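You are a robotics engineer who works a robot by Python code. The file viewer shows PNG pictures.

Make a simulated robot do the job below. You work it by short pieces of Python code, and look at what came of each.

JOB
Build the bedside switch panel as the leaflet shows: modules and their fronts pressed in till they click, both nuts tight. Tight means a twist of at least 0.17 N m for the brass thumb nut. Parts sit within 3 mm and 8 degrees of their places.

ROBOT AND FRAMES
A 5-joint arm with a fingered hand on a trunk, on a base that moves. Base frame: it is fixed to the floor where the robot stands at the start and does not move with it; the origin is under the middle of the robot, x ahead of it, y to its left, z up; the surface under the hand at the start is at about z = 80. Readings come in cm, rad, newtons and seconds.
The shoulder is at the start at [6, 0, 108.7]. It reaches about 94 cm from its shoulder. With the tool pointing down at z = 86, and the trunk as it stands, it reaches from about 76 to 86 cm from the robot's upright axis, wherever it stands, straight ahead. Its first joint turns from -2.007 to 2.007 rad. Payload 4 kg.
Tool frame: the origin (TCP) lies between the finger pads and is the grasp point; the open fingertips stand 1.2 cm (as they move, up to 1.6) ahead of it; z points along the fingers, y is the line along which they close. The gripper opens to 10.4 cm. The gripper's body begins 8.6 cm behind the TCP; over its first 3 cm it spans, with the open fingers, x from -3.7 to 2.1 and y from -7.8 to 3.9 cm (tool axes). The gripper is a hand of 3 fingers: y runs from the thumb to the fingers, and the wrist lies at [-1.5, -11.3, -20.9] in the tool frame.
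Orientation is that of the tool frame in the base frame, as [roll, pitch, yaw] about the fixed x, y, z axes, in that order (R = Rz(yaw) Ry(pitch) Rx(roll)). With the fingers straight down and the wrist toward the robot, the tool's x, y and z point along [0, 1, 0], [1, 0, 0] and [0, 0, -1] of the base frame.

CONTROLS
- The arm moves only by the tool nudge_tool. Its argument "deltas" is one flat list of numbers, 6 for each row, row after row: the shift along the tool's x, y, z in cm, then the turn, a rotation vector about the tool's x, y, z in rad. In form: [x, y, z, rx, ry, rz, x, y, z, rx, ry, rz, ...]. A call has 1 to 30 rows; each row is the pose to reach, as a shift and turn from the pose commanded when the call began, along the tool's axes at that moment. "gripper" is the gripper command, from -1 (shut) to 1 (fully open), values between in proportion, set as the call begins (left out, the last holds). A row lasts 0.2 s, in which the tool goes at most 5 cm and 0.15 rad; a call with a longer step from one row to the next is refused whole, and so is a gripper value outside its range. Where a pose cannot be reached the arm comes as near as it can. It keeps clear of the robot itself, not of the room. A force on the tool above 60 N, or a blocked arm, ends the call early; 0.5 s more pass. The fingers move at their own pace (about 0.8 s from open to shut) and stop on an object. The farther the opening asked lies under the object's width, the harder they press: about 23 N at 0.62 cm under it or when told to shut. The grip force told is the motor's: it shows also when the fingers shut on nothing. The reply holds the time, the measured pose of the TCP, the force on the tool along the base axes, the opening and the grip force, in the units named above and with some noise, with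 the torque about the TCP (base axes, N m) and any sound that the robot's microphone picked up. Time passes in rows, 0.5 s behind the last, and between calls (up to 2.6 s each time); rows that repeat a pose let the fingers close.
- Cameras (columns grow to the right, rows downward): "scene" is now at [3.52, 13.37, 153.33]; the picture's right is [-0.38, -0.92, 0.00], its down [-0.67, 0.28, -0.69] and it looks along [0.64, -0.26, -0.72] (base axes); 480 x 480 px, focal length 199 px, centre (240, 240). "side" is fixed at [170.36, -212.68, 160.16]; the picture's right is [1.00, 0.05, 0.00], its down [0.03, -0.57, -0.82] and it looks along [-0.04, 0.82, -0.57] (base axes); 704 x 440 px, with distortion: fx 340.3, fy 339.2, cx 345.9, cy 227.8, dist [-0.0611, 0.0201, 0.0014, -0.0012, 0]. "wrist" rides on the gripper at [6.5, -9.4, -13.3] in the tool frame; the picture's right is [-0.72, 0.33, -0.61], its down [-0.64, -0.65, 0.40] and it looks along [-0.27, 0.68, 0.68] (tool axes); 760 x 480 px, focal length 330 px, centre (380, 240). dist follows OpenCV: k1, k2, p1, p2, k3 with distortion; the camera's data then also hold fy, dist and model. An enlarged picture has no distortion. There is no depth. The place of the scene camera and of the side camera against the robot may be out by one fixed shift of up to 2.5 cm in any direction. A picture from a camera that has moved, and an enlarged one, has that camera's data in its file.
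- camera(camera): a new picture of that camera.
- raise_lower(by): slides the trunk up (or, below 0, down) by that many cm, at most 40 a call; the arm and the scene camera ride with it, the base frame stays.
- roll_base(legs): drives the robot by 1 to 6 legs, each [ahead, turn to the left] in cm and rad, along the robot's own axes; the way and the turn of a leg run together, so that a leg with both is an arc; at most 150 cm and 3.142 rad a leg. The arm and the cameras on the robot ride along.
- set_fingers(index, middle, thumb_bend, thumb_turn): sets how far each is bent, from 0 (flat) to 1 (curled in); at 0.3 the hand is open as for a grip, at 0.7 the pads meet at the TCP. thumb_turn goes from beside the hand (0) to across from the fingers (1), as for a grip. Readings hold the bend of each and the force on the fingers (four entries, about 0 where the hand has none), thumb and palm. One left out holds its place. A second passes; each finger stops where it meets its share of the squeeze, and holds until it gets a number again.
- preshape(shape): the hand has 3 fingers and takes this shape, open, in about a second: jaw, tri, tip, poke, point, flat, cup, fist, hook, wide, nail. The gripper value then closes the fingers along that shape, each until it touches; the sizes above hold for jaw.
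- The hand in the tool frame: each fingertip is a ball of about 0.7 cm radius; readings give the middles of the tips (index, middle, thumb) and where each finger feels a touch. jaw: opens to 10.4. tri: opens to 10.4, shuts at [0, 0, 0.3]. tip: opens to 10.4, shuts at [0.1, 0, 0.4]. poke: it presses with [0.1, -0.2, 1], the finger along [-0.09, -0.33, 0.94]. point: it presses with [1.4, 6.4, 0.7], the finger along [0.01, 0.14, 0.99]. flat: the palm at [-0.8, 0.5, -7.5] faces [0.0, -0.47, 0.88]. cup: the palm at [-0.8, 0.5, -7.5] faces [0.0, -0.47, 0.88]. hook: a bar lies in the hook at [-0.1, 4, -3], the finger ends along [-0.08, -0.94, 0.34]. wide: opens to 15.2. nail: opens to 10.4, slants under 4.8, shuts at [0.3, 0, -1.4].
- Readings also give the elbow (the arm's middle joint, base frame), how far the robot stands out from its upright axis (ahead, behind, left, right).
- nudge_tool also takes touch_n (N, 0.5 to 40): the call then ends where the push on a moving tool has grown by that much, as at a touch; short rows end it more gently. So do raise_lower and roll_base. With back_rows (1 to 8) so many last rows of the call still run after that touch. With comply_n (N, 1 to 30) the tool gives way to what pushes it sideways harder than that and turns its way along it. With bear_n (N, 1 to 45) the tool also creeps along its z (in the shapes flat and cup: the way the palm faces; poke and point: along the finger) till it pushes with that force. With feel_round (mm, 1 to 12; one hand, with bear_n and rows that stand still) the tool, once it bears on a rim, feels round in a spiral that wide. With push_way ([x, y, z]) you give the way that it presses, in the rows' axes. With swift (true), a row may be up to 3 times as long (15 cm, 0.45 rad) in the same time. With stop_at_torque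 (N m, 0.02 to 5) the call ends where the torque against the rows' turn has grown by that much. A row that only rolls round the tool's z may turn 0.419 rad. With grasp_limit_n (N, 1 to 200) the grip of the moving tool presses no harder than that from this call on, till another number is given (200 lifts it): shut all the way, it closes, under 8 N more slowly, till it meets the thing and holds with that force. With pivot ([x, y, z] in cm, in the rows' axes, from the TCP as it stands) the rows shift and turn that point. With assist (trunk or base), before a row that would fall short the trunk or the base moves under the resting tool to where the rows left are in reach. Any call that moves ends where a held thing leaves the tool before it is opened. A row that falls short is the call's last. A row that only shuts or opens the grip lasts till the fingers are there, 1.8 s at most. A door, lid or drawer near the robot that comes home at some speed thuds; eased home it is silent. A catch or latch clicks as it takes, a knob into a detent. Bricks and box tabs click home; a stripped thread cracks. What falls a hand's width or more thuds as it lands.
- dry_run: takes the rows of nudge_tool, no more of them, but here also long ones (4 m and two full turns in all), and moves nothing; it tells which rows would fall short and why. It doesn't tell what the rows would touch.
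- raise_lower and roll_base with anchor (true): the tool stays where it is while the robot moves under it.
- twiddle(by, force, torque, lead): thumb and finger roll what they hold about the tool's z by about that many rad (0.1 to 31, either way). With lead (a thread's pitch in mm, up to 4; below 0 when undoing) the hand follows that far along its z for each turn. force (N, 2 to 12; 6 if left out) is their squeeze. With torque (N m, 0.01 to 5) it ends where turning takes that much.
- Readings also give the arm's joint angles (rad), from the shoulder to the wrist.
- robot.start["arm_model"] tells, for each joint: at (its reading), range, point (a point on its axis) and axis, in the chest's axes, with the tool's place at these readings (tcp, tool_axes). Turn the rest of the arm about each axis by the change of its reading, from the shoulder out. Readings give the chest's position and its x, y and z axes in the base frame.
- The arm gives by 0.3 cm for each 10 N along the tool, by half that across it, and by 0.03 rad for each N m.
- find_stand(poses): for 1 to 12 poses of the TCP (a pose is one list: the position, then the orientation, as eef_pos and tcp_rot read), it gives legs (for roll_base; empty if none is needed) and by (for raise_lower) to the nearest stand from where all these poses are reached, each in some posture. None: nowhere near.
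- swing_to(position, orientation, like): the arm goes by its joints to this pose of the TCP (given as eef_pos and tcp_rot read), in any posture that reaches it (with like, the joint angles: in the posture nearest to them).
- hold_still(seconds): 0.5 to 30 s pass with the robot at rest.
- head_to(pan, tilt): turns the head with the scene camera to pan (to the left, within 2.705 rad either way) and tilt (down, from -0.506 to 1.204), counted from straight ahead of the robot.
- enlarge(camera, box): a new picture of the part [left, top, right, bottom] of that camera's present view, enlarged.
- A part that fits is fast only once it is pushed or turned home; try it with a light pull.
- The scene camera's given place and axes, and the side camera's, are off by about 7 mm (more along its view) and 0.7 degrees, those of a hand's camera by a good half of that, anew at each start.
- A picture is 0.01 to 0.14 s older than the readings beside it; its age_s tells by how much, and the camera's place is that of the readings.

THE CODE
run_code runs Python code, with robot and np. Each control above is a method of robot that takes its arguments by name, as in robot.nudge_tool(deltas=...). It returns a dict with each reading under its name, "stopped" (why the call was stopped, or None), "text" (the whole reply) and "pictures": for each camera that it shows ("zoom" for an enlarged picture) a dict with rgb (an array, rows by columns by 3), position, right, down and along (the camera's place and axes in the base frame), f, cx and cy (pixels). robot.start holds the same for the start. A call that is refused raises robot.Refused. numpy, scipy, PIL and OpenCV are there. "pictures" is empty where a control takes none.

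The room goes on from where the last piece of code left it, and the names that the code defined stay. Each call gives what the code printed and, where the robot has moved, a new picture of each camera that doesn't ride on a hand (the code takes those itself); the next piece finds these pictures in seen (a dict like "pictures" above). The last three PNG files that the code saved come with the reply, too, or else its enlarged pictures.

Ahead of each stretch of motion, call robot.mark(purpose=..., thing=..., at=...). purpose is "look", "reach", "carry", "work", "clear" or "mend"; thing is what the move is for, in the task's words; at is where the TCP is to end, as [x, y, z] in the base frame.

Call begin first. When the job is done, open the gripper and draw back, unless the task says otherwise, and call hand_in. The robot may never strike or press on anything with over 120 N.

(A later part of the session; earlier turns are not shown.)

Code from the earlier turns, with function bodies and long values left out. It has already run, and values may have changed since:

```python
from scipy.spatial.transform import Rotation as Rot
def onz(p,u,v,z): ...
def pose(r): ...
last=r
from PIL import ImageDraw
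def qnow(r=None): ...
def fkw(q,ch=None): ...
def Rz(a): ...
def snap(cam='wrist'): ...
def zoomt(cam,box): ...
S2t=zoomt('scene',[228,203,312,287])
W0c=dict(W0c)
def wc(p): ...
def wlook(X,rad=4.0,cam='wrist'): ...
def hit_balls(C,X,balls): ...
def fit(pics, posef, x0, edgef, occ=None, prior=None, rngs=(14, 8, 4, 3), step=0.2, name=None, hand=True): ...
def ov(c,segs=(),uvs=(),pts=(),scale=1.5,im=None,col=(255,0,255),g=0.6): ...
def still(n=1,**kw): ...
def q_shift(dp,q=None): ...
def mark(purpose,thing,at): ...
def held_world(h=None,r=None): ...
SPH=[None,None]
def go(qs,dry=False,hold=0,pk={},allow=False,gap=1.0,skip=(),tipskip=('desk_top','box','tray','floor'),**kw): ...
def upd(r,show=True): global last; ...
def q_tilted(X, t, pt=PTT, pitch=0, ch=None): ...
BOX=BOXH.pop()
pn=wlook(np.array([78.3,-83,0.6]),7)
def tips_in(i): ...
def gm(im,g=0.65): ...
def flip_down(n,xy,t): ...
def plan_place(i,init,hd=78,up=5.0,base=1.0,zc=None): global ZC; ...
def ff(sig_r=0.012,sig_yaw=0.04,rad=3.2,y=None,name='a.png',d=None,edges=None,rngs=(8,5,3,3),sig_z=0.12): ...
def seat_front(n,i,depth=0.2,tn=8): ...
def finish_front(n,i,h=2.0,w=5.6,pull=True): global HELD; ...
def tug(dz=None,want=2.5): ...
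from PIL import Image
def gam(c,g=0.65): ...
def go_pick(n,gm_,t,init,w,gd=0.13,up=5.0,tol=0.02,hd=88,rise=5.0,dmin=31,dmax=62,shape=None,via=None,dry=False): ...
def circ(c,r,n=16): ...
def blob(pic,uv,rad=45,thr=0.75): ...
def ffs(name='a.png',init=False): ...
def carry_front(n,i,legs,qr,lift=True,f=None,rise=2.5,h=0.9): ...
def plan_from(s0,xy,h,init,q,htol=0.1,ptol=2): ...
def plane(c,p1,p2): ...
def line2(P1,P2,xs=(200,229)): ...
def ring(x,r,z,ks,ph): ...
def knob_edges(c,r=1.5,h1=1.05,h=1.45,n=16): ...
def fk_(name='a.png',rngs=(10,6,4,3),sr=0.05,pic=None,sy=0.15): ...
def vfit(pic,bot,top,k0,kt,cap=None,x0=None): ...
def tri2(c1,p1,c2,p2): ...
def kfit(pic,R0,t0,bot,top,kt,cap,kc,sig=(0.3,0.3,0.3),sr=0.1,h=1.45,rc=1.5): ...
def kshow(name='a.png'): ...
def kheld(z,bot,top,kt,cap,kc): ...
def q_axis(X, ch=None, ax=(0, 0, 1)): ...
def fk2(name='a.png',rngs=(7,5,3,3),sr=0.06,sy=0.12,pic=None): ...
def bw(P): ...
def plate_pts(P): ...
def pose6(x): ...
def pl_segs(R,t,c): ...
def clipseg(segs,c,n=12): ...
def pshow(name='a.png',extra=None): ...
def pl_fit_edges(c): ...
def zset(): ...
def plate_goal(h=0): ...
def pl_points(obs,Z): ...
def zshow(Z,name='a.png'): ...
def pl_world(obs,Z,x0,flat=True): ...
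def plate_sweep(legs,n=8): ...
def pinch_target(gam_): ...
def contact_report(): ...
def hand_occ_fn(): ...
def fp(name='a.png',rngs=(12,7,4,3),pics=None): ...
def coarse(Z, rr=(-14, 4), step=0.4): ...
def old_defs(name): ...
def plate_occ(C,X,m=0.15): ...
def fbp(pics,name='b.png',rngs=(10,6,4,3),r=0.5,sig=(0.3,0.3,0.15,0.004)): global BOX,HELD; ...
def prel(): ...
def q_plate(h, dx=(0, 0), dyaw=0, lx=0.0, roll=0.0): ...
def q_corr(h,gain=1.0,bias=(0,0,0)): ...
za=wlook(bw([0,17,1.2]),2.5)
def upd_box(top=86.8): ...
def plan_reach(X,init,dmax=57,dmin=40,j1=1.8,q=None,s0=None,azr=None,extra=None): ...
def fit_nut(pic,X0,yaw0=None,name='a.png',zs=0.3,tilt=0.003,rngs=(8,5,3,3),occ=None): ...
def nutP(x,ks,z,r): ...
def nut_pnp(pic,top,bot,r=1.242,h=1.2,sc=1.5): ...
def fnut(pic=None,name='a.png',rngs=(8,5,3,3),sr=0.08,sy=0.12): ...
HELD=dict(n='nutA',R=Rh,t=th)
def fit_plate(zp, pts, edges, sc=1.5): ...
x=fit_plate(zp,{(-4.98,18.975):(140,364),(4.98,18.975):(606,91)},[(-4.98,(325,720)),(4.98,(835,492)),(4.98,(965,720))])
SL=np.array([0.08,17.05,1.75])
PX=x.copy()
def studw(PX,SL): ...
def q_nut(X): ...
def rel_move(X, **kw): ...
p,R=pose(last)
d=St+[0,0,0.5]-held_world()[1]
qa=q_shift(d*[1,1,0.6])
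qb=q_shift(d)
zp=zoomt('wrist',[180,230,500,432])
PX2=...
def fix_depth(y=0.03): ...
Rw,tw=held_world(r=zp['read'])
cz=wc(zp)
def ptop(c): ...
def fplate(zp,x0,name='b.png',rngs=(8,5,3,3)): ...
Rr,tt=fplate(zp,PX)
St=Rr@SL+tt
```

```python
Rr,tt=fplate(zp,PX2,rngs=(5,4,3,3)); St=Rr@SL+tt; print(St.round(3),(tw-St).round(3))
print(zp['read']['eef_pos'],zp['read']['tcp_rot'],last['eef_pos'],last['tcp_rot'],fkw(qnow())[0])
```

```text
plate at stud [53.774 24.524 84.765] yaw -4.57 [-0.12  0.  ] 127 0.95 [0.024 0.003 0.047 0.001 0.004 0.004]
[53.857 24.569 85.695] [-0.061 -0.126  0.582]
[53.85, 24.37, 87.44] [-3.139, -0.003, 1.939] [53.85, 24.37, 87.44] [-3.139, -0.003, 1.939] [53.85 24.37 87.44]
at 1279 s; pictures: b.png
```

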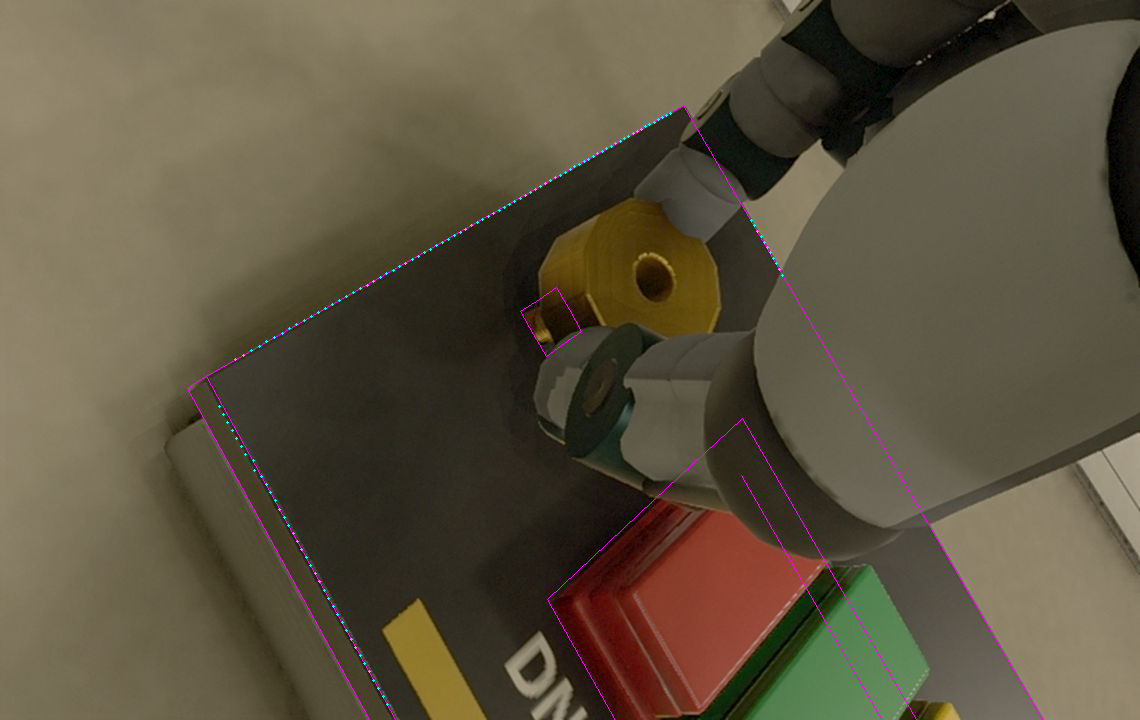

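```python
z0=pose(last)[0][2]
r=go([q_shift([0.07,0.07,-0.25]),q_shift([0.07,0.07,-1.15])],pk=dict(vmax=0.12,vend=0.08,acc=0.08,blend=0.1),gap=-9,skip=('box',),touch_n=2.5)
print(r['text'].split('\n')[0:1],pose(r)[0][2]-z0,r['fingertips'],r['moment'])
r2=last
fnut(); fix_depth()
zp=zoomt('wrist',[180,230,500,432]); Rr,tt=fplate(zp,PX2,rngs=(8,5,3,3)); St=Rr@(SL+[0.03,-0.06,0])+tt; Rw,tw=held_world(r=zp['read']); print(St.round(3),(tw-St).round(3))
sd=wlook(tw,5,'side'); Image.fromarray(gm(sd['rgb'])).save('c.png')
```

```text
t1281 p[53.88, 24.35, 86.23] F[-0.3, 0.6, -1.2] w1.56 g8 touch: [[0.02, 1.18, 0.38], None, [0.04, -1.04, 0.28]]
['clock: 1281.4'] -1.2099999999999937 [[-0.08, 1.63, 0.39], [-0.77, -0.17, -5.93], [0.03, -1.72, 0.27]] [0.03, -0.02, -0.04]
held origin [ 0.111 -0.073  1.095] centre [ 0.128 -0.034  0.296] axis [ 0.022  0.049 -0.999] change [ 0.04 -0.06 -0.07] [-1.5  0.3 -0.3] 121 0.93 [0.007 0.011 0.017 0.005 0.009 0.016]
origin [ 0.067 -0.009  1.188]
plate at stud [53.803 24.369 84.643] yaw -4.62 [-0.04  0.01] 115 1.0 [0.025 0.003 0.048 0.001 0.003 0.004]
[53.912 24.351 85.573] [-0.069  0.06  -0.531]
at 1281 s; pictures: scene, side, a.png, b.png, c.png
```

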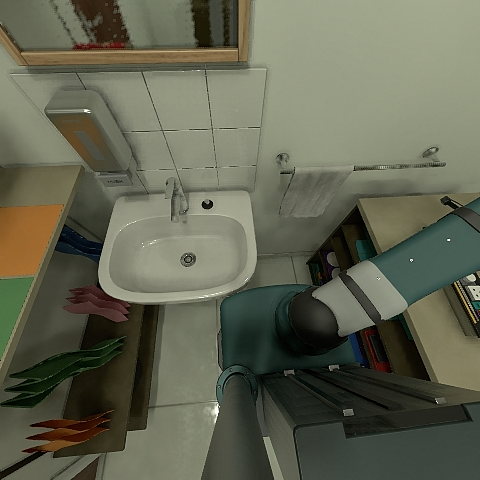

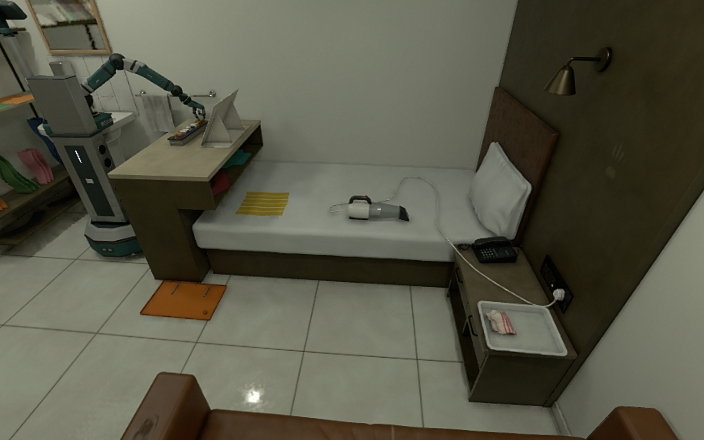

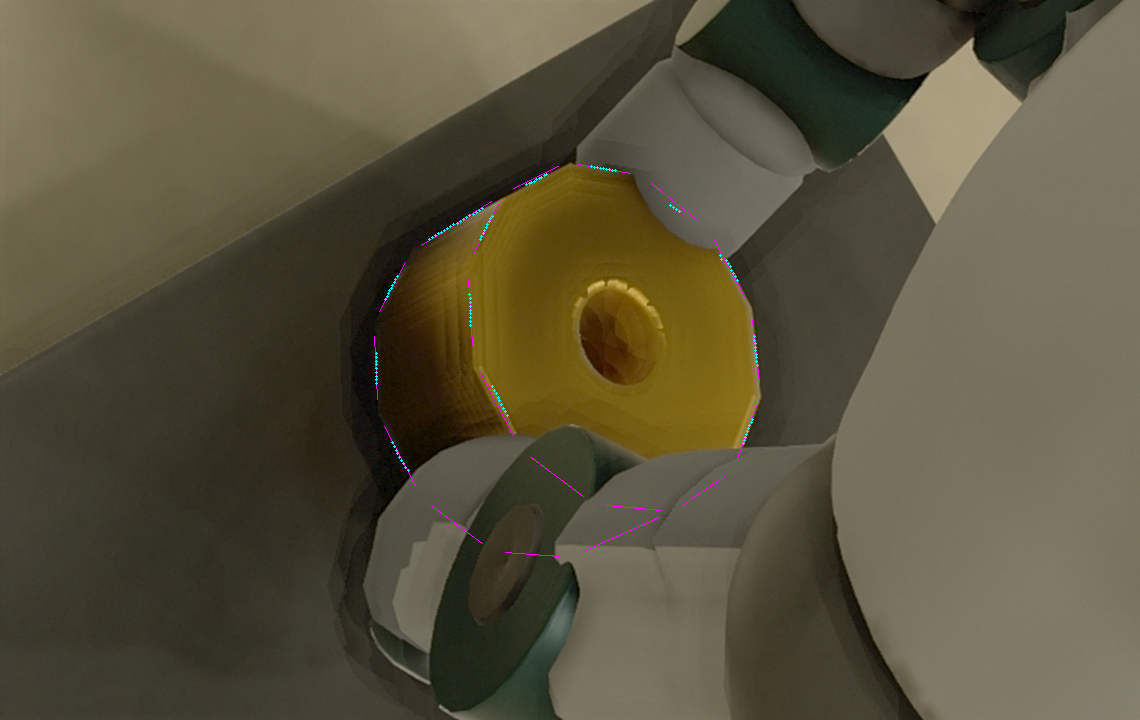

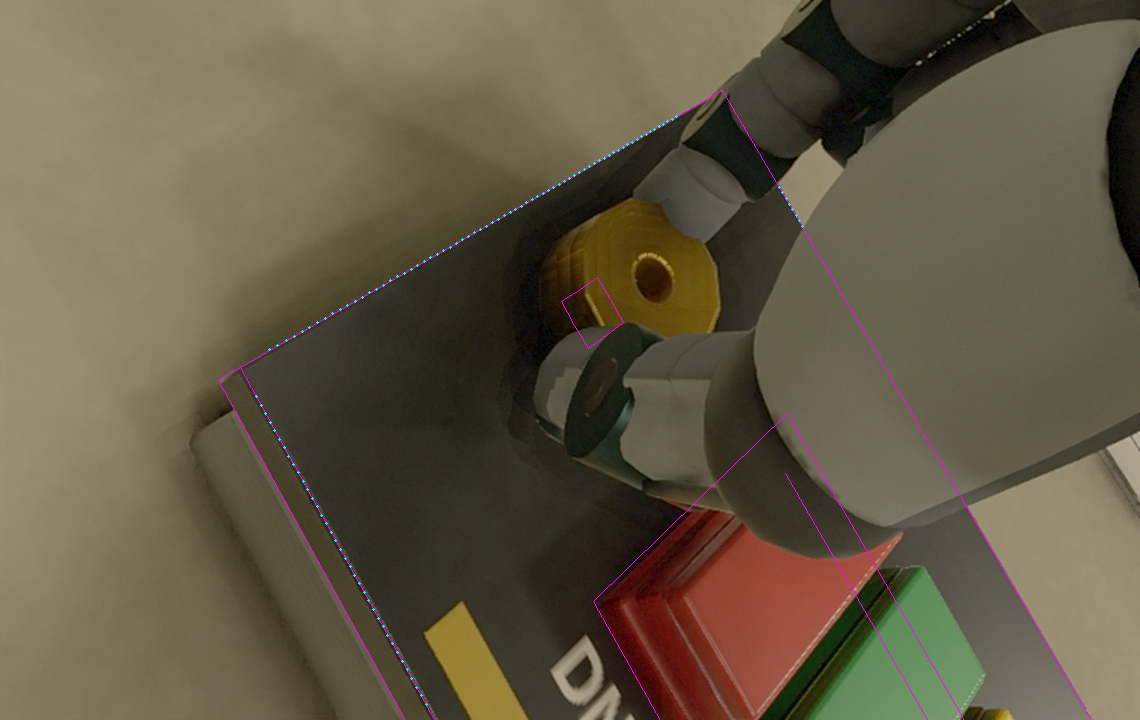

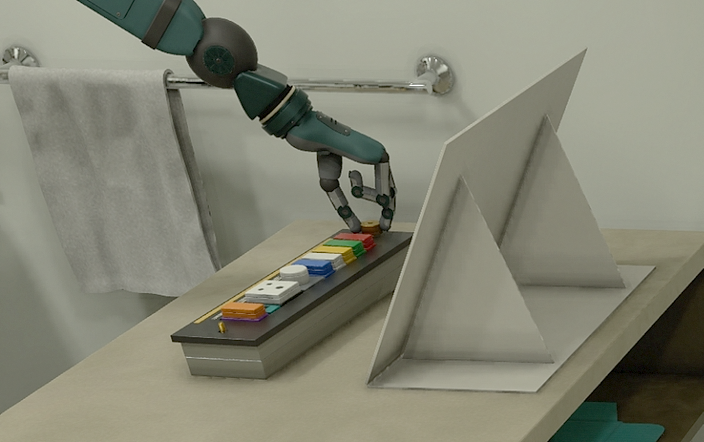

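```python
mark('work','brass thumb nut',pose(last)[0]-[0,0,0.4])
r=still(5,bear_n=2.0); print(r['fingertips'])
def nut_state(names=('a.png','b.png'),x0=None):
    fnut(name=names[0]); fix_depth()
    zp=zoomt('wrist',[180,230,500,432]); Rr,tt=fplate(zp,PX2 if x0 is None else x0,name=names[1],rngs=(8,5,3,3)); Rw,tw=held_world(r=zp['read']); print('nut in plate frame',(Rr.T@(tw-tt)-[0,0,0.82]).round(3)); return Rr,tt
Rr,tt=nut_state()
```

```text
t1283 p[54.02, 24.37, 85.98] F[-0.25, -0.01, 0.24] w1.55 g9 touch: [[0.0, 1.32, 0.62], None, [0.03, -1.1, 0.29]]
[[-0.08, 1.63, 0.39], [-0.77, -0.17, -5.93], [0.03, -1.72, 0.27]]
held origin [ 0.09  -0.076  1.126] centre [ 0.104 -0.028  0.328] axis [ 0.017  0.06  -0.998] change [ 0.02 -0.06 -0.06] [0.6 0.3 0.6] 112 0.92 [0.011 0.018 0.025 0.004 0.005 0.018]
origin [ 0.05  -0.018  1.21 ]
plate at stud [53.904 24.39  84.693] yaw -4.62 [-0.03  0.01] 113 0.99 [0.026 0.003 0.048 0.001 0.003 0.004]
nut in plate frame [ 0.077 17.03   0.077]
at 1283 s; pictures: scene, side, a.png, b.png
```

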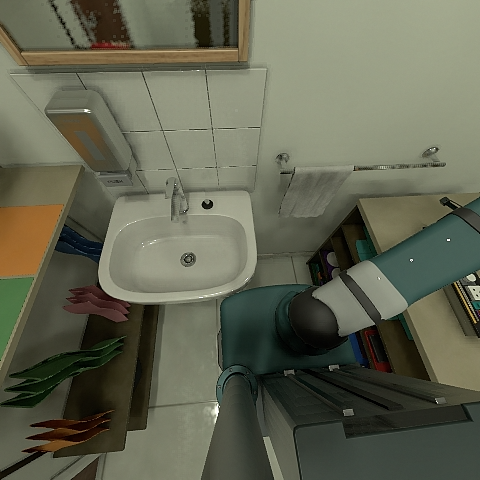

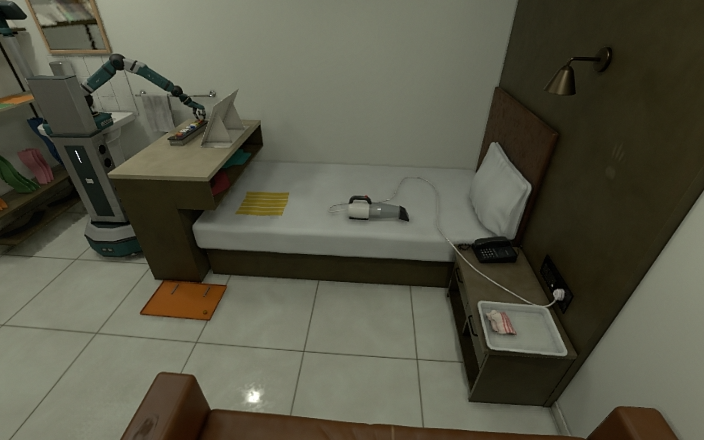

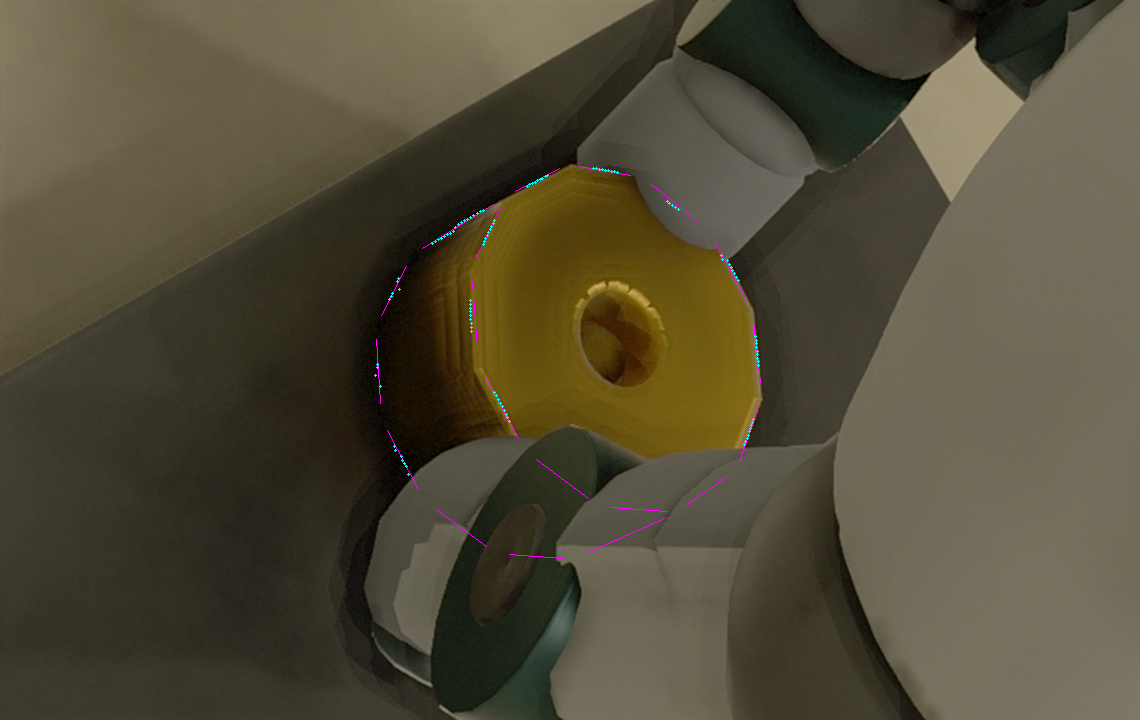

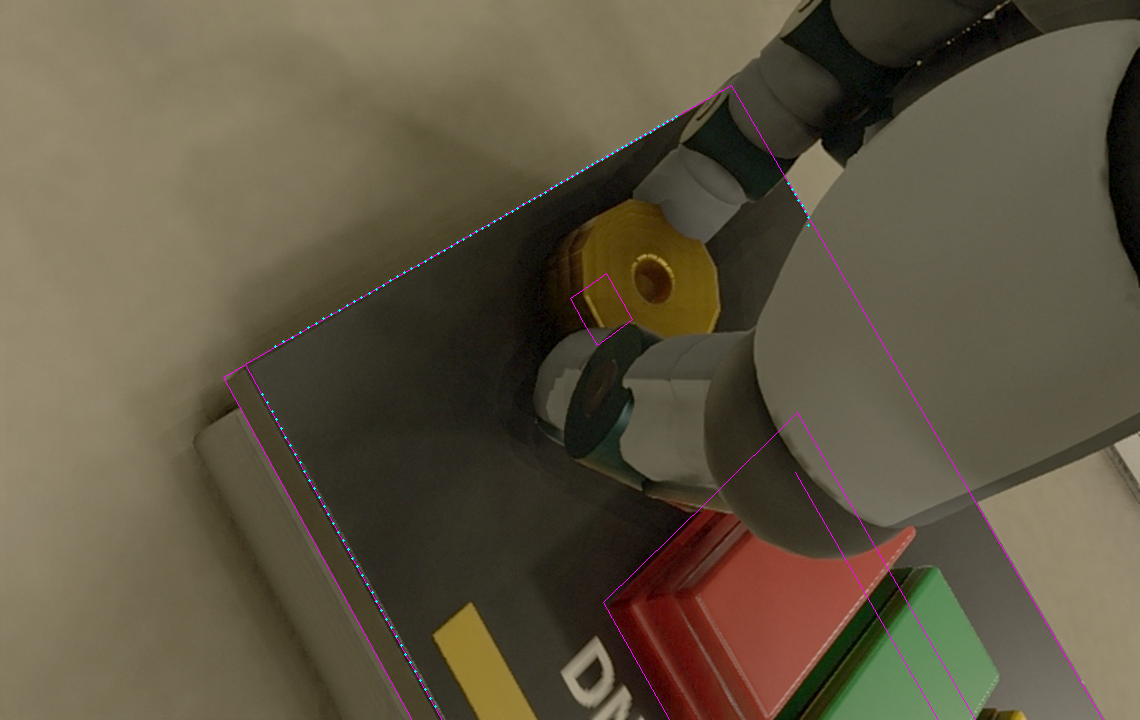

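```python
Y0=HELD['R'].copy()
r=upd(robot.twiddle(by=6.3,force=6,torque=0.08,lead=1.0)); print(r['text'])
p,R=pose(last); pic=wlook(p+R@[0,0,0.6],2.6); Image.fromarray(gm(pic['rgb'])).resize((1140,720),Image.LANCZOS).save('a.png')
zp=zoomt('wrist',[180,230,500,432]); Rr,tt=fplate(zp,PX2,rngs=(8,5,3,3))
```

```text
t1303 p[53.95, 24.46, 86.01] F[-0.6, 0.5, 3.7] w2.41 g0 touch: [[1.02, 1.91, 1.22], None, [-0.33, -2.17, 1.18]]
clock: 1303.1
eef_pos: [53.95, 24.46, 86.01]
tcp_rot: [-3.139, -0.003, 1.941]
contact_force: [-0.6, 0.5, 3.7]
moment: [-0.05, 0.06, 0.06]
width: 2.41
grasp_force: 0.0
shape: tip
bend: [0.61, 0.96, 0.63, 1.0]
finger forces: [1.3, 0.1, 0.0, 0.0, 2.2, 0.0]
fingertips: [[0.73, 1.9, 0.35], [-0.82, -0.23, -5.15], [-0.6, -1.95, 0.31]]
touch: [[1.02, 1.91, 1.22], -, [-0.33, -2.17, 1.18]]
joint angles: [1.187, 0.827, 0.0, 1.457, 0.0, 0.215, 0.007]
elbow: [16.65, 8.22, 127.58]
trunk travel left (down, up): [-58.4, 40.6]
robot x, y, heading: [-8.73, -7.93, 1.568]
stands out: [36.6, 28.6, 32.6, 67.2]
chest position: [-8.88, -7.92, 107.19]
chest axes: [[0.0088, 1.0, 0.0001], [-1.0, 0.0088, -0.0003], [-0.0003, -0.0001, 1.0]]
head pan, tilt: [-0.098, 1.101]
stops so far: 2
fingers rolled: 6.336
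strokes: 10
plate at stud [53.878 24.472 84.793] yaw -4.56 [-0.06 -0.  ] 103 0.99 [0.025 0.004 0.046 0.002 0.004 0.004]
at 1303 s; pictures: scene, side, a.png, b.png
```

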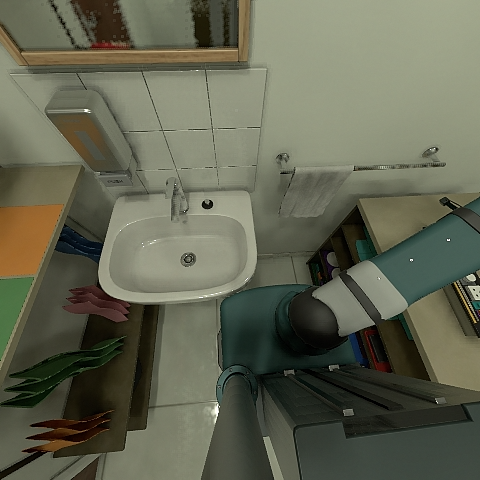

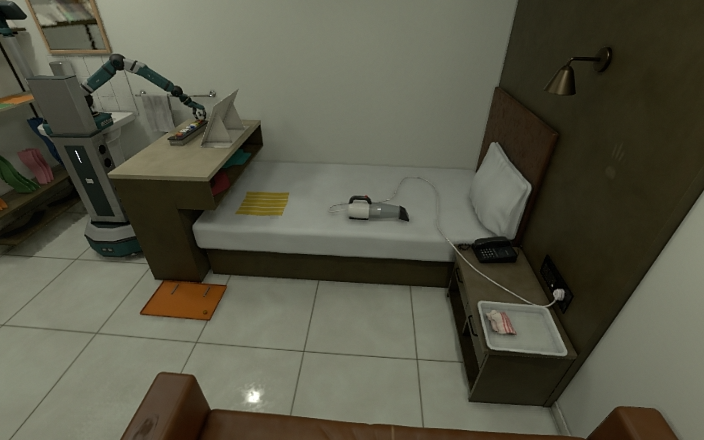

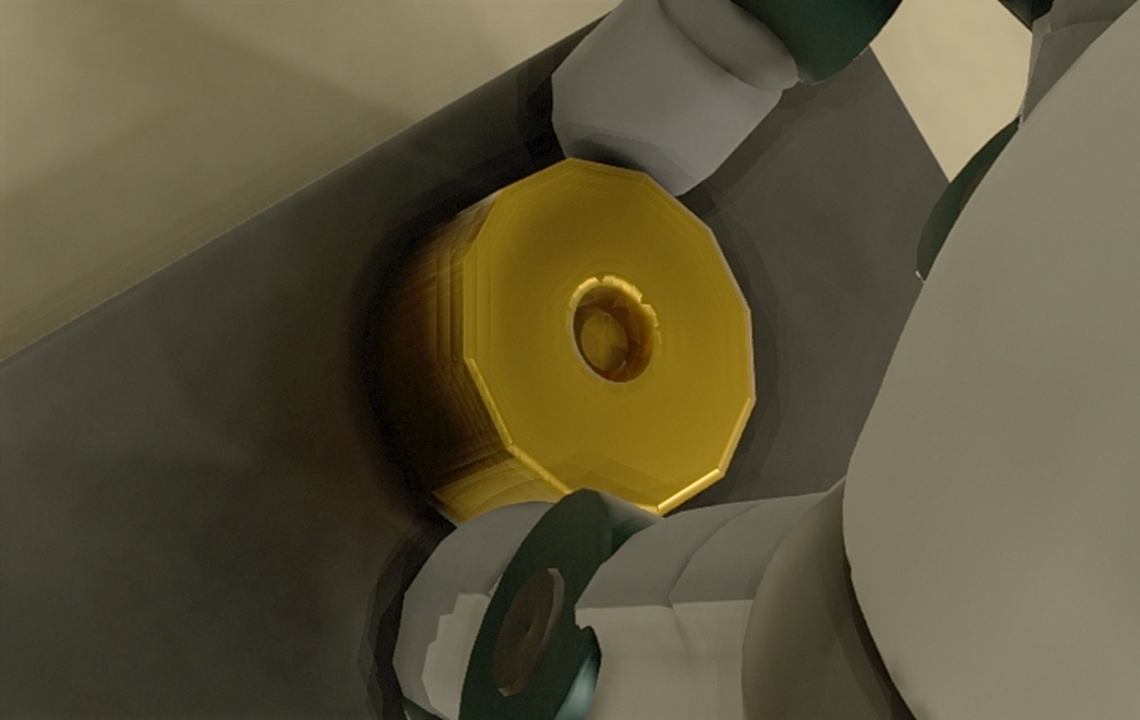

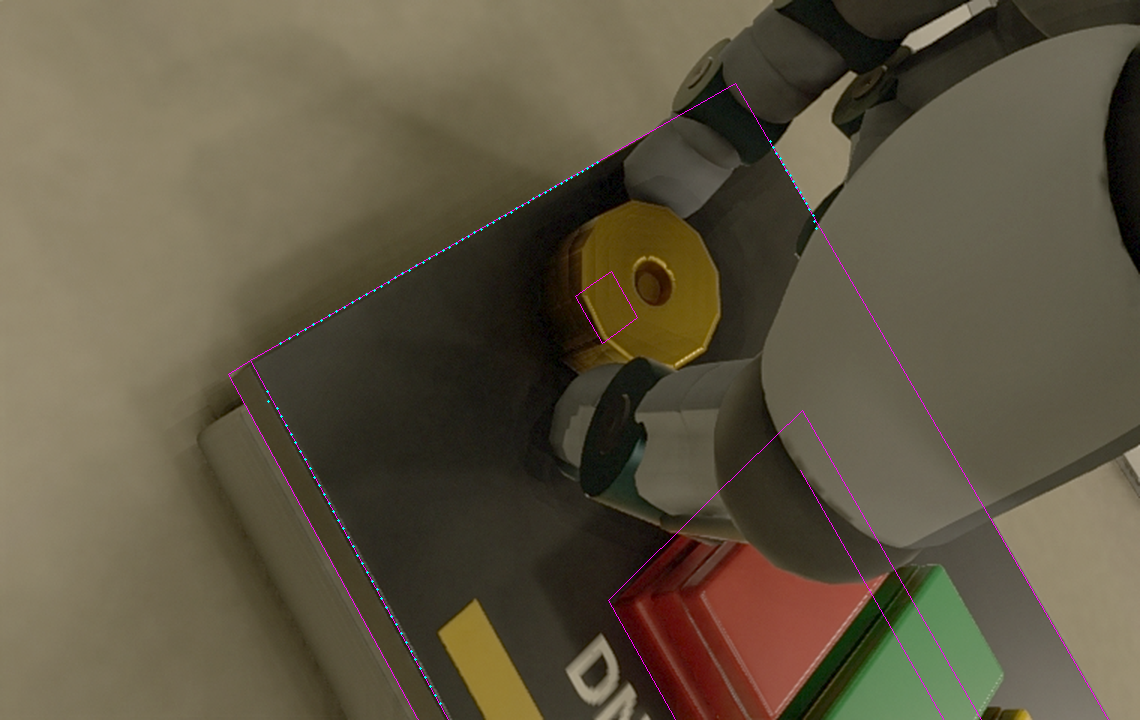

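```python
HELD=None; LOADS=np.zeros((0,4)); SPH[1]=None
r=upd(robot.nudge_tool(deltas=[0,0,-0.17,0,0,0,0,0,-0.33,0,0,0]))
r=upd(robot.twiddle(by=9,force=8,torque=0.11,lead=0.8)); print('\n'.join(l for l in r['text'].split('\n') if l.split(':')[0] not in('joint angles','elbow','trunk travel left (down, up)','robot x, y, heading','stands out','chest position','chest axes','head pan, tilt','tcp_rot','shape','bend')))
p,R=pose(last); pic=wlook(p+R@[0,0,0.6],2.6); Image.fromarray(gm(pic['rgb'])).resize((1140,720),Image.LANCZOS).save('a.png')
```

```text
t1304 p[53.94, 24.41, 86.03] F[0.6, 0.0, 0.4] w2.84 g0
t1333 p[53.9, 24.36, 86.06] F[0.19, -0.19, -0.12] w2.58 g0 touch: [None, None, [-0.34, -2.42, 1.29]]
clock: 1332.6
eef_pos: [53.9, 24.36, 86.06]
contact_force: [-0.2, 0.1, -0.4]
mean force: [0.19, -0.19, -0.12]
moment: [0.01, -0.02, 0.0]
width: 2.58
grasp_force: 0.0
finger forces: [0.0, 0.0, 0.0, 0.0, 0.5, 0.0]
fingertips: [[0.64, 1.89, 0.39], [-0.89, -0.38, -5.16], [-0.66, -2.01, 0.35]]
touch: [-, -, [-0.34, -2.42, 1.29]]
stops so far: 2
fingers rolled: 9.058
strokes: 13
at 1333 s; pictures: scene, side, a.png
```

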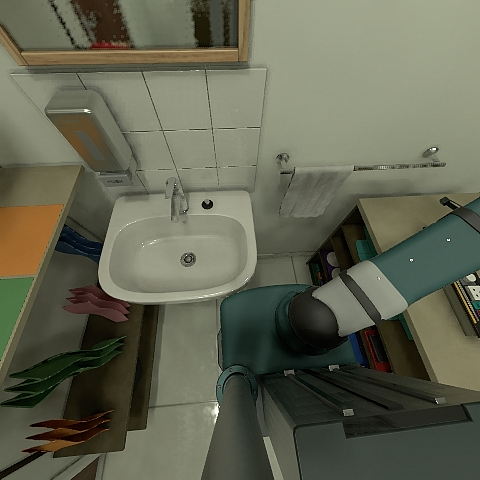

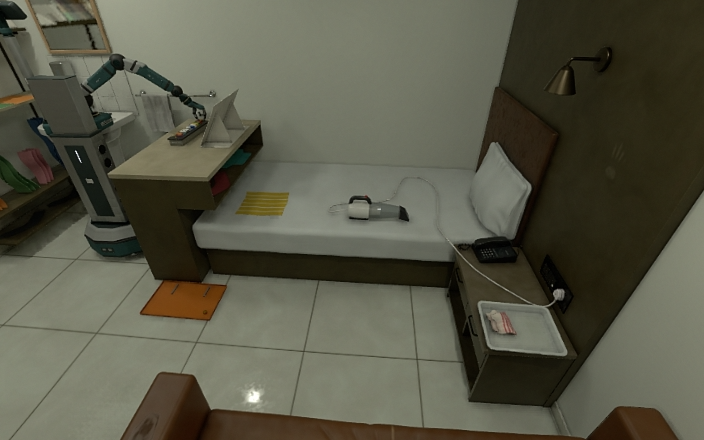

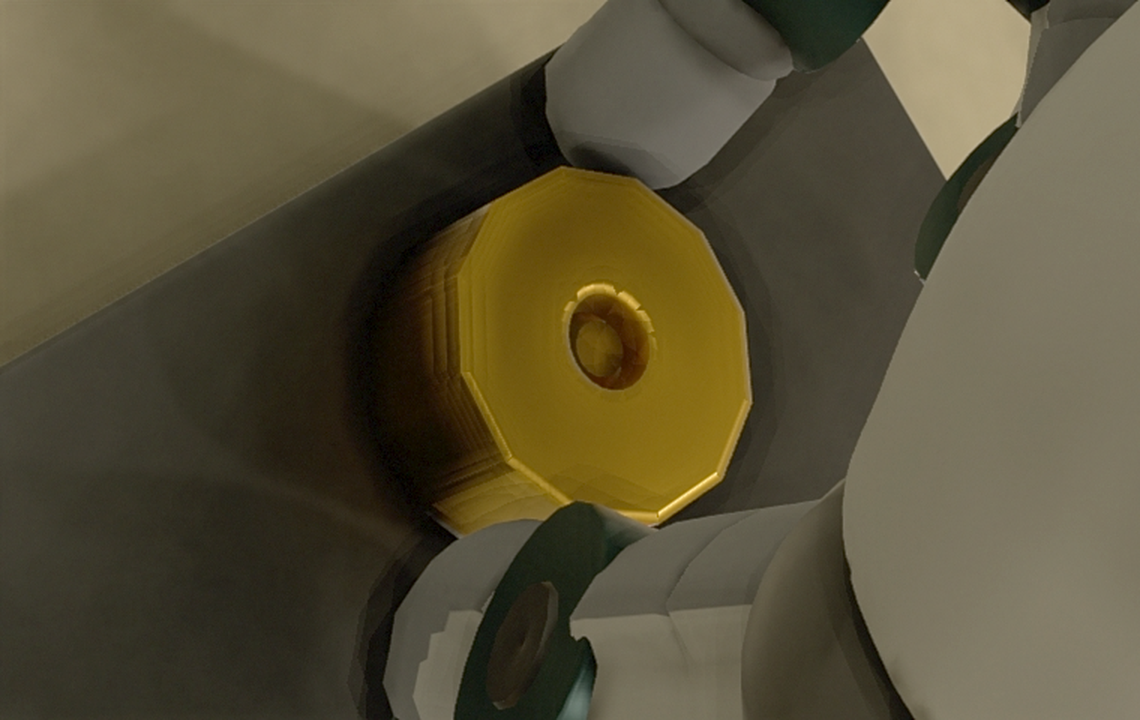

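```python
picA=pic
r=still(3,gripper=-1,grasp_limit_n=8); print(r['fingertips'],r['finger forces'],r['moment'])
p,R=pose(last); picB=wlook(p+R@[0,0,0.6],2.6)
r=upd(robot.nudge_tool(deltas=sum([[0,0,-z,0,0,0] for z in (0.08,0.16,0.24,0.32,0.40,0.40,0.40)],[]),touch_n=3.5)); print(r['fingertips'],r['finger forces'],r['moment'])
p,R=pose(last); picC=wlook(p+R@[0,0,0.6],2.6)
W=Image.new('RGB',(1520,480)); W.paste(Image.fromarray(gm(picB['rgb'])),(0,0)); W.paste(Image.fromarray(gm(picC['rgb'])),(760,0)); W.save('a.png')
```

```text
t1334 p[53.88, 24.34, 86.06] F[-0.84, -0.52, 0.3] w1.81 g8 touch: [[-0.01, 1.26, 0.36], None, [-0.14, -1.1, 0.47]]
[[0.01, 1.75, 0.33], [-0.79, -0.32, -5.59], [-0.1, -1.62, 0.35]] [7.2, 0.0, 0.1, 0.0, 8.7, 0.0] [-0.04, 0.0, -0.02]
t1336 p[53.94, 24.42, 86.32] F[-0.35, 0.0, -0.6] w1.81 g8 touch: [[0.05, 1.19, 0.39], None, [-0.08, -1.09, 0.3]]
[[0.01, 1.75, 0.33], [-0.87, -0.22, -5.92], [-0.1, -1.62, 0.35]] [7.4, 0.0, 0.0, 0.0, 8.0, 0.1] [0.03, -0.02, 0.02]
at 1336 s; pictures: scene, side, a.png
```

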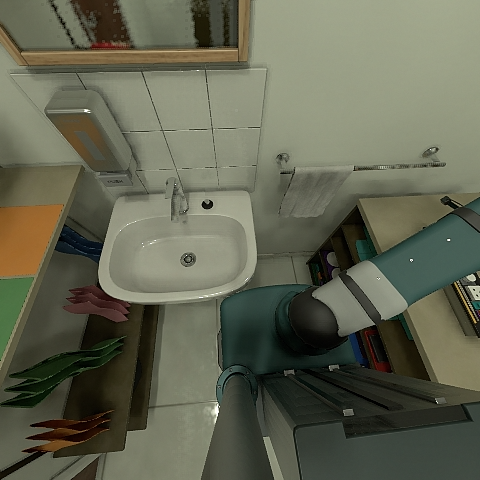

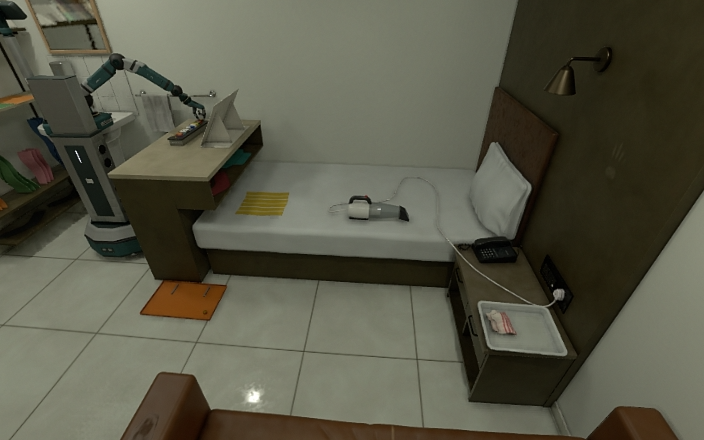

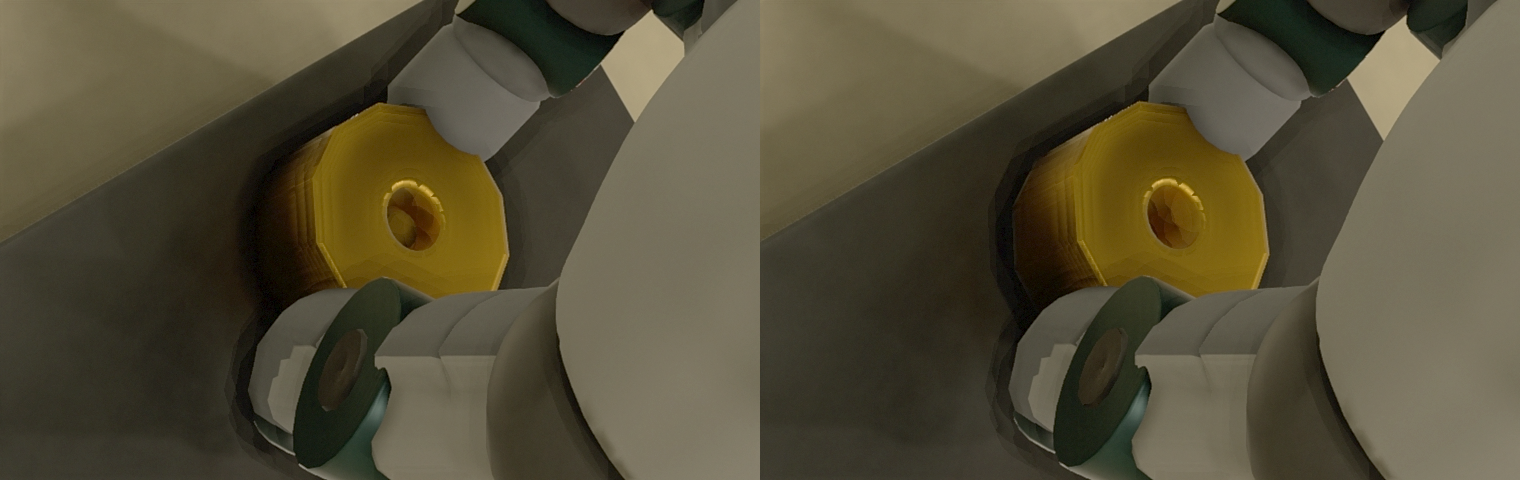

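```python
ca=wc(za)
Hc=np.array([onz(ca,u,v,85.0) for u,v in((328,288),(397,326),(459,278))]); hc=(Hc[0]+Hc[2])/2; print(Hc.round(2),np.linalg.norm(Hc[0]-Hc[1]),np.linalg.norm(Hc[1]-Hc[2]))
for h in(0.8,0.9,1.0,1.1,1.2): print(h,(Rz(BOX[2]).T@(onz(ca,380,223,85.0+h)-hc)).round(3),'other view',(np.array([0.152,17.041])+(h-0.85)/0.15*np.array([-0.088,0.016])-[-0.01,17.03]).round(3))
w1=snap(); Image.fromarray(gm(w1['rgb'])).save('a.png')
s1=snap('scene'); Image.fromarray(gm(s1['rgb'])).save('b.png')
import os,glob
print(sorted(glob.glob('*.png')))
pics=[k for k,v in globals().items() if isinstance(v,dict) and 'rgb' in v]; print([(k,globals()[k].get('read',{}).get('clock')) for k in pics])
```

```text
[[53.3  24.9  85.  ]
 [53.24 24.13 85.  ]
 [54.01 24.1  85.  ]] 0.7771179033497876 0.7686978138430034
0.8 [0.17  0.152 0.8  ] other view [0.191 0.006]
0.9 [0.13 0.09 0.9 ] other view [0.133 0.016]
1.0 [0.09  0.029 1.   ] other view [0.074 0.027]
1.1 [ 0.05  -0.033  1.1  ] other view [0.015 0.038]
1.2 [ 0.01  -0.094  1.2  ] other view [-0.043  0.048]
['a.png', 'b.png', 'c.png', 's1.png', 'w1.png']
[('z1', None), ('z2', 1060.5), ('S0', None), ('D0', None), ('ZA', None), ('ZB', None), ('W0', None), ('W0a', None), ('W0b', None), ('W0c', 2.7), ('zs', 13.1), ('zz', 121.5), ('T1', None), ('T2', None), ('T3', None), ('S2t', 9.1), ('pk2', 486.5), ('B', 9.1), ('c', 1276.3), ('pr1', 9.1), ('Bc', 9.1), ('pg', 13.1), ('pg2', 15.1), ('Dc', None), ('S2c', 9.1), ('zd', 15.1), ('zdc', 15.1), ('zzc', 15.1), ('ph', 204.7), ('pz', 24.9), ('pw', None), ('cw', 998.0), ('S2tc', 9.1), ('ZAc', None), ('ZBc', None), ('W0cc', 2.7), ('Bo', 9.1), ('_p', 73.4), ('s1', 1335.9), ('cb', 760.8), ('za', 1231.1), ('zb', 1231.1), ('S3', 150.8), ('S3b', 150.8), ('S4', 222.4), ('Zs4', 222.4), ('Zw4', 222.4), ('zg',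 222.4), ('zs_', 1093.2), ('pic', 1332.6), ('bb', 261.4), ('p2', 527.3), ('c1', 1250.2), ('cf', 1073.1), ('f2', 453.1), ('c2', 1254.3), ('pp', 1254.3), ('f_hi', 353.3), ('f_lo', 355.6), ('ch_', 353.3), ('cl_', 355.6), ('cs_', 355.6), ('w1', 1335.9), ('f40', 365.3), ('c40', 365.3), ('s40', 365.3), ('cs40', 365.3), ('zs1', 1097.2), ('zc1', 387.6), ('zs2', 387.6), ('cs', 392.1), ('fP1', 392.1), ('zP1', 392.1), ('cP1', 392.1), ('cz', 1278.8), ('cz2', 392.1), ('fP2', 400.7), ('sd', 1281.4), ('fP3', 406.9), ('c3', 1060.5), ('fP4', 414.9), ('c4', 414.9), ('fPL', 429.7), ('sZ', 429.7), ('cS', 429.7), ('fN', 437.2), ('zN', 1193.3), ('ps', None), ('pd', None), ('pk_', 486.5), ('pn', 720.5), ('cn', 720.5), ('cam', 965.2), ('z3', 1060.5), ('z4', 1060.5), ('z5', 1060.5), ('zA', 1067.1), ('zB', 1073.1), ('cA', 1067.1), ('cB', 1073.1), ('f5', 1073.1), ('zC', 1077.0), ('cC', 1077.0), ('zD', 1079.2), ('zE', 1093.2), ('zF', 1095.2), ('zG', 1097.2), ('fw', 1097.2), ('zH', 1103.1), ('zI', 1103.1), ('zJ', 1107.1), ('zK', 1111.7), ('zL', 1138.6), ('cL', 1138.6), ('zk', 1145.8), ('fP', 1164.1), ('cP', 1164.1), ('zPl', 1164.1), ('zPr', 1164.1), ('zsc', 1164.1), ('zsd', 1164.1), ('cl', 1164.1), ('cr', 1164.1), ('fQ', 1206.7), ('fD', 1181.6), ('cD', 1181.6), ('zS', 1206.7), ('pic2', 1254.3), ('pic3', 1257.8), ('zp', 1303.1), ('cc', 1276.3), ('picA', 1332.6), ('picB', 1334.3), ('picC', 1335.9), ('ca', 1231.1)]
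at 1336 s; pictures: a.png, b.png
```

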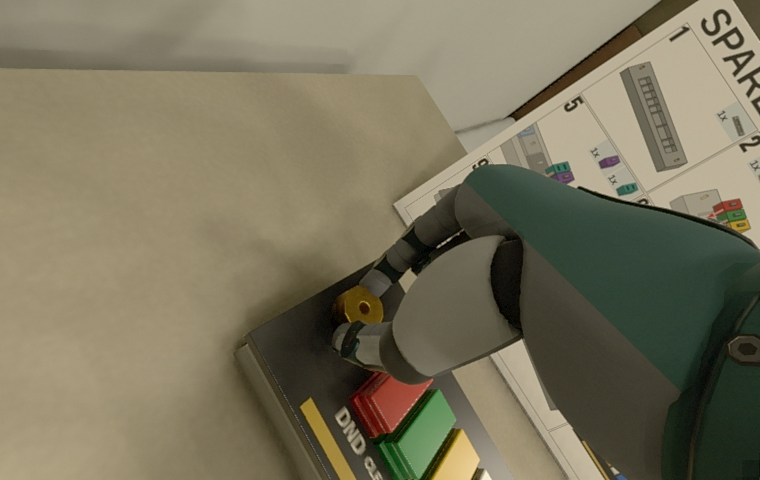

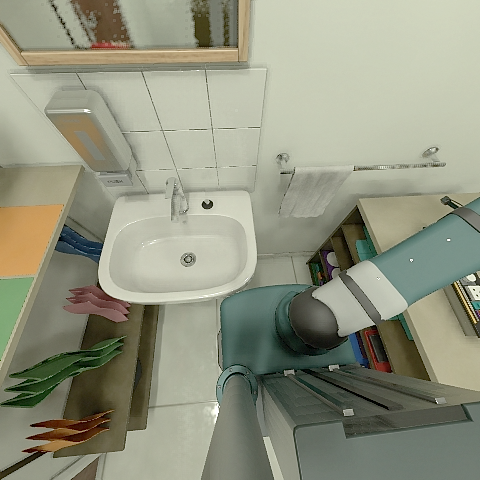

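```python
names=['ZA','ZB','T1','T2','T3','W0a','W0b','W0c','S2t','B','pr1','zs','pg','pg2','zd','pz','pw','ps','pd','z1','S0','D0','W0','pn']
W=Image.new('RGB',(6*300,4*240)); d=ImageDraw.Draw(W)
for i,n in enumerate(names):
    im=Image.fromarray(gm(globals()[n]['rgb'])); im.thumbnail((300,240)); W.paste(im,((i%6)*300,(i//6)*240)); d.text(((i%6)*300+4,(i//6)*240+4),n,fill=(255,0,0))
W.save('a.png')
```

```text
at 1336 s; pictures: a.png
```

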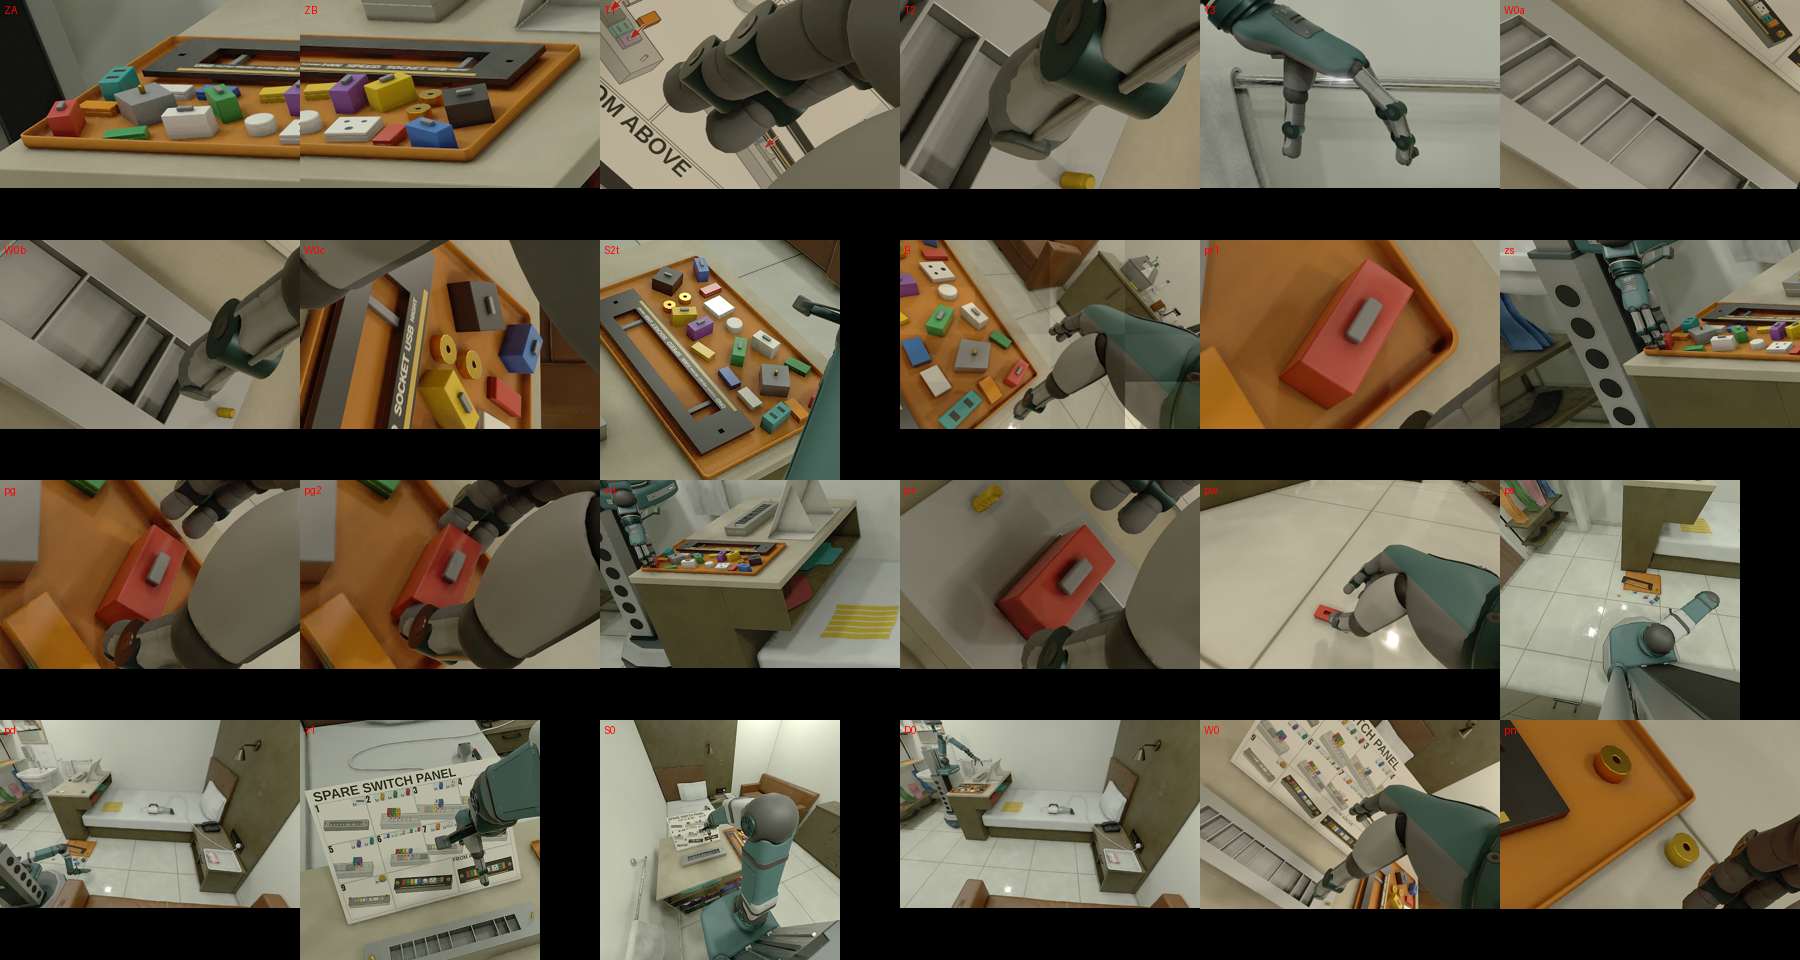

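```python
a=Image.fromarray(gm(W0c['rgb'])).crop((320,220,490,370)).resize((850,750),Image.LANCZOS)
b=Image.fromarray(gm(pn['rgb'])).crop((225,55,345,175)).resize((600,600),Image.LANCZOS)
c_=Image.fromarray(gm(pn['rgb'])).crop((400,280,520,400)).resize((600,600),Image.LANCZOS)
W=Image.new('RGB',(2050,750)); W.paste(a,(0,0)); W.paste(b,(850,0)); W.paste(c_,(1450,0)); W.save('a.png')
Image.fromarray(gm(S2t['rgb'])).crop((115,90,195,150)).resize((960,720),Image.LANCZOS).save('b.png')
```

```text
at 1336 s; pictures: b.png
```

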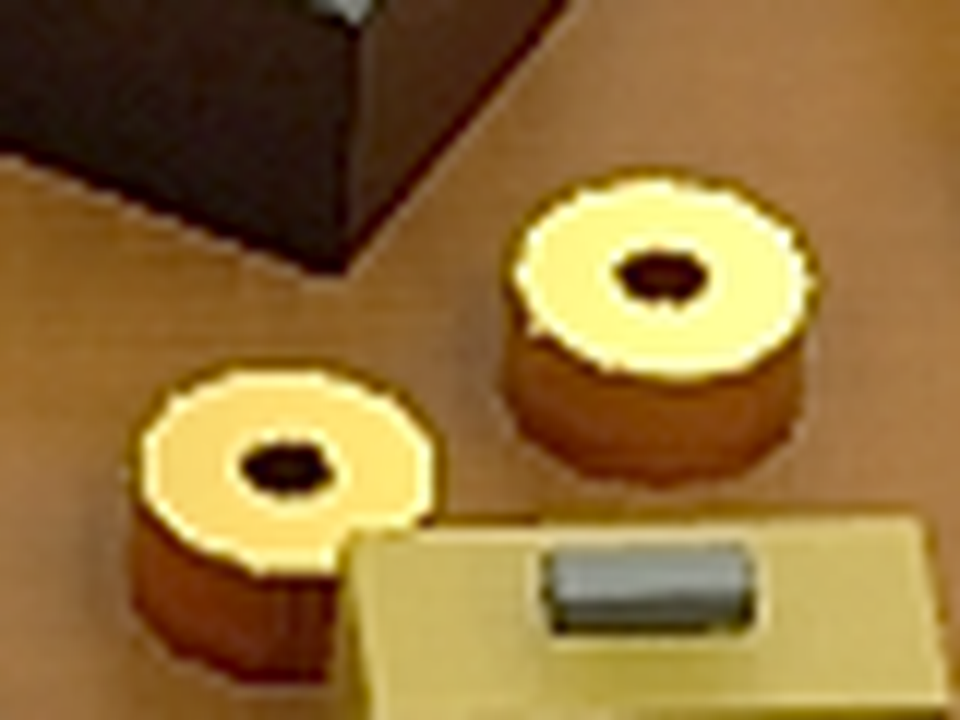

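View a.png

```text
The path a.png is not an absolute path, it should start with `/`. Maybe you meant /a.png?
```

```python
W=Image.new('RGB',(1500,1200)); W.paste(a.resize((850,600)),(0,0)); W.paste(b,(0,600)); W.paste(c_,(600,600)); W.save('c.png'); print(os.getcwd())
```

```text
/workdir/runs/start0
at 1336 s; pictures: c.png
```

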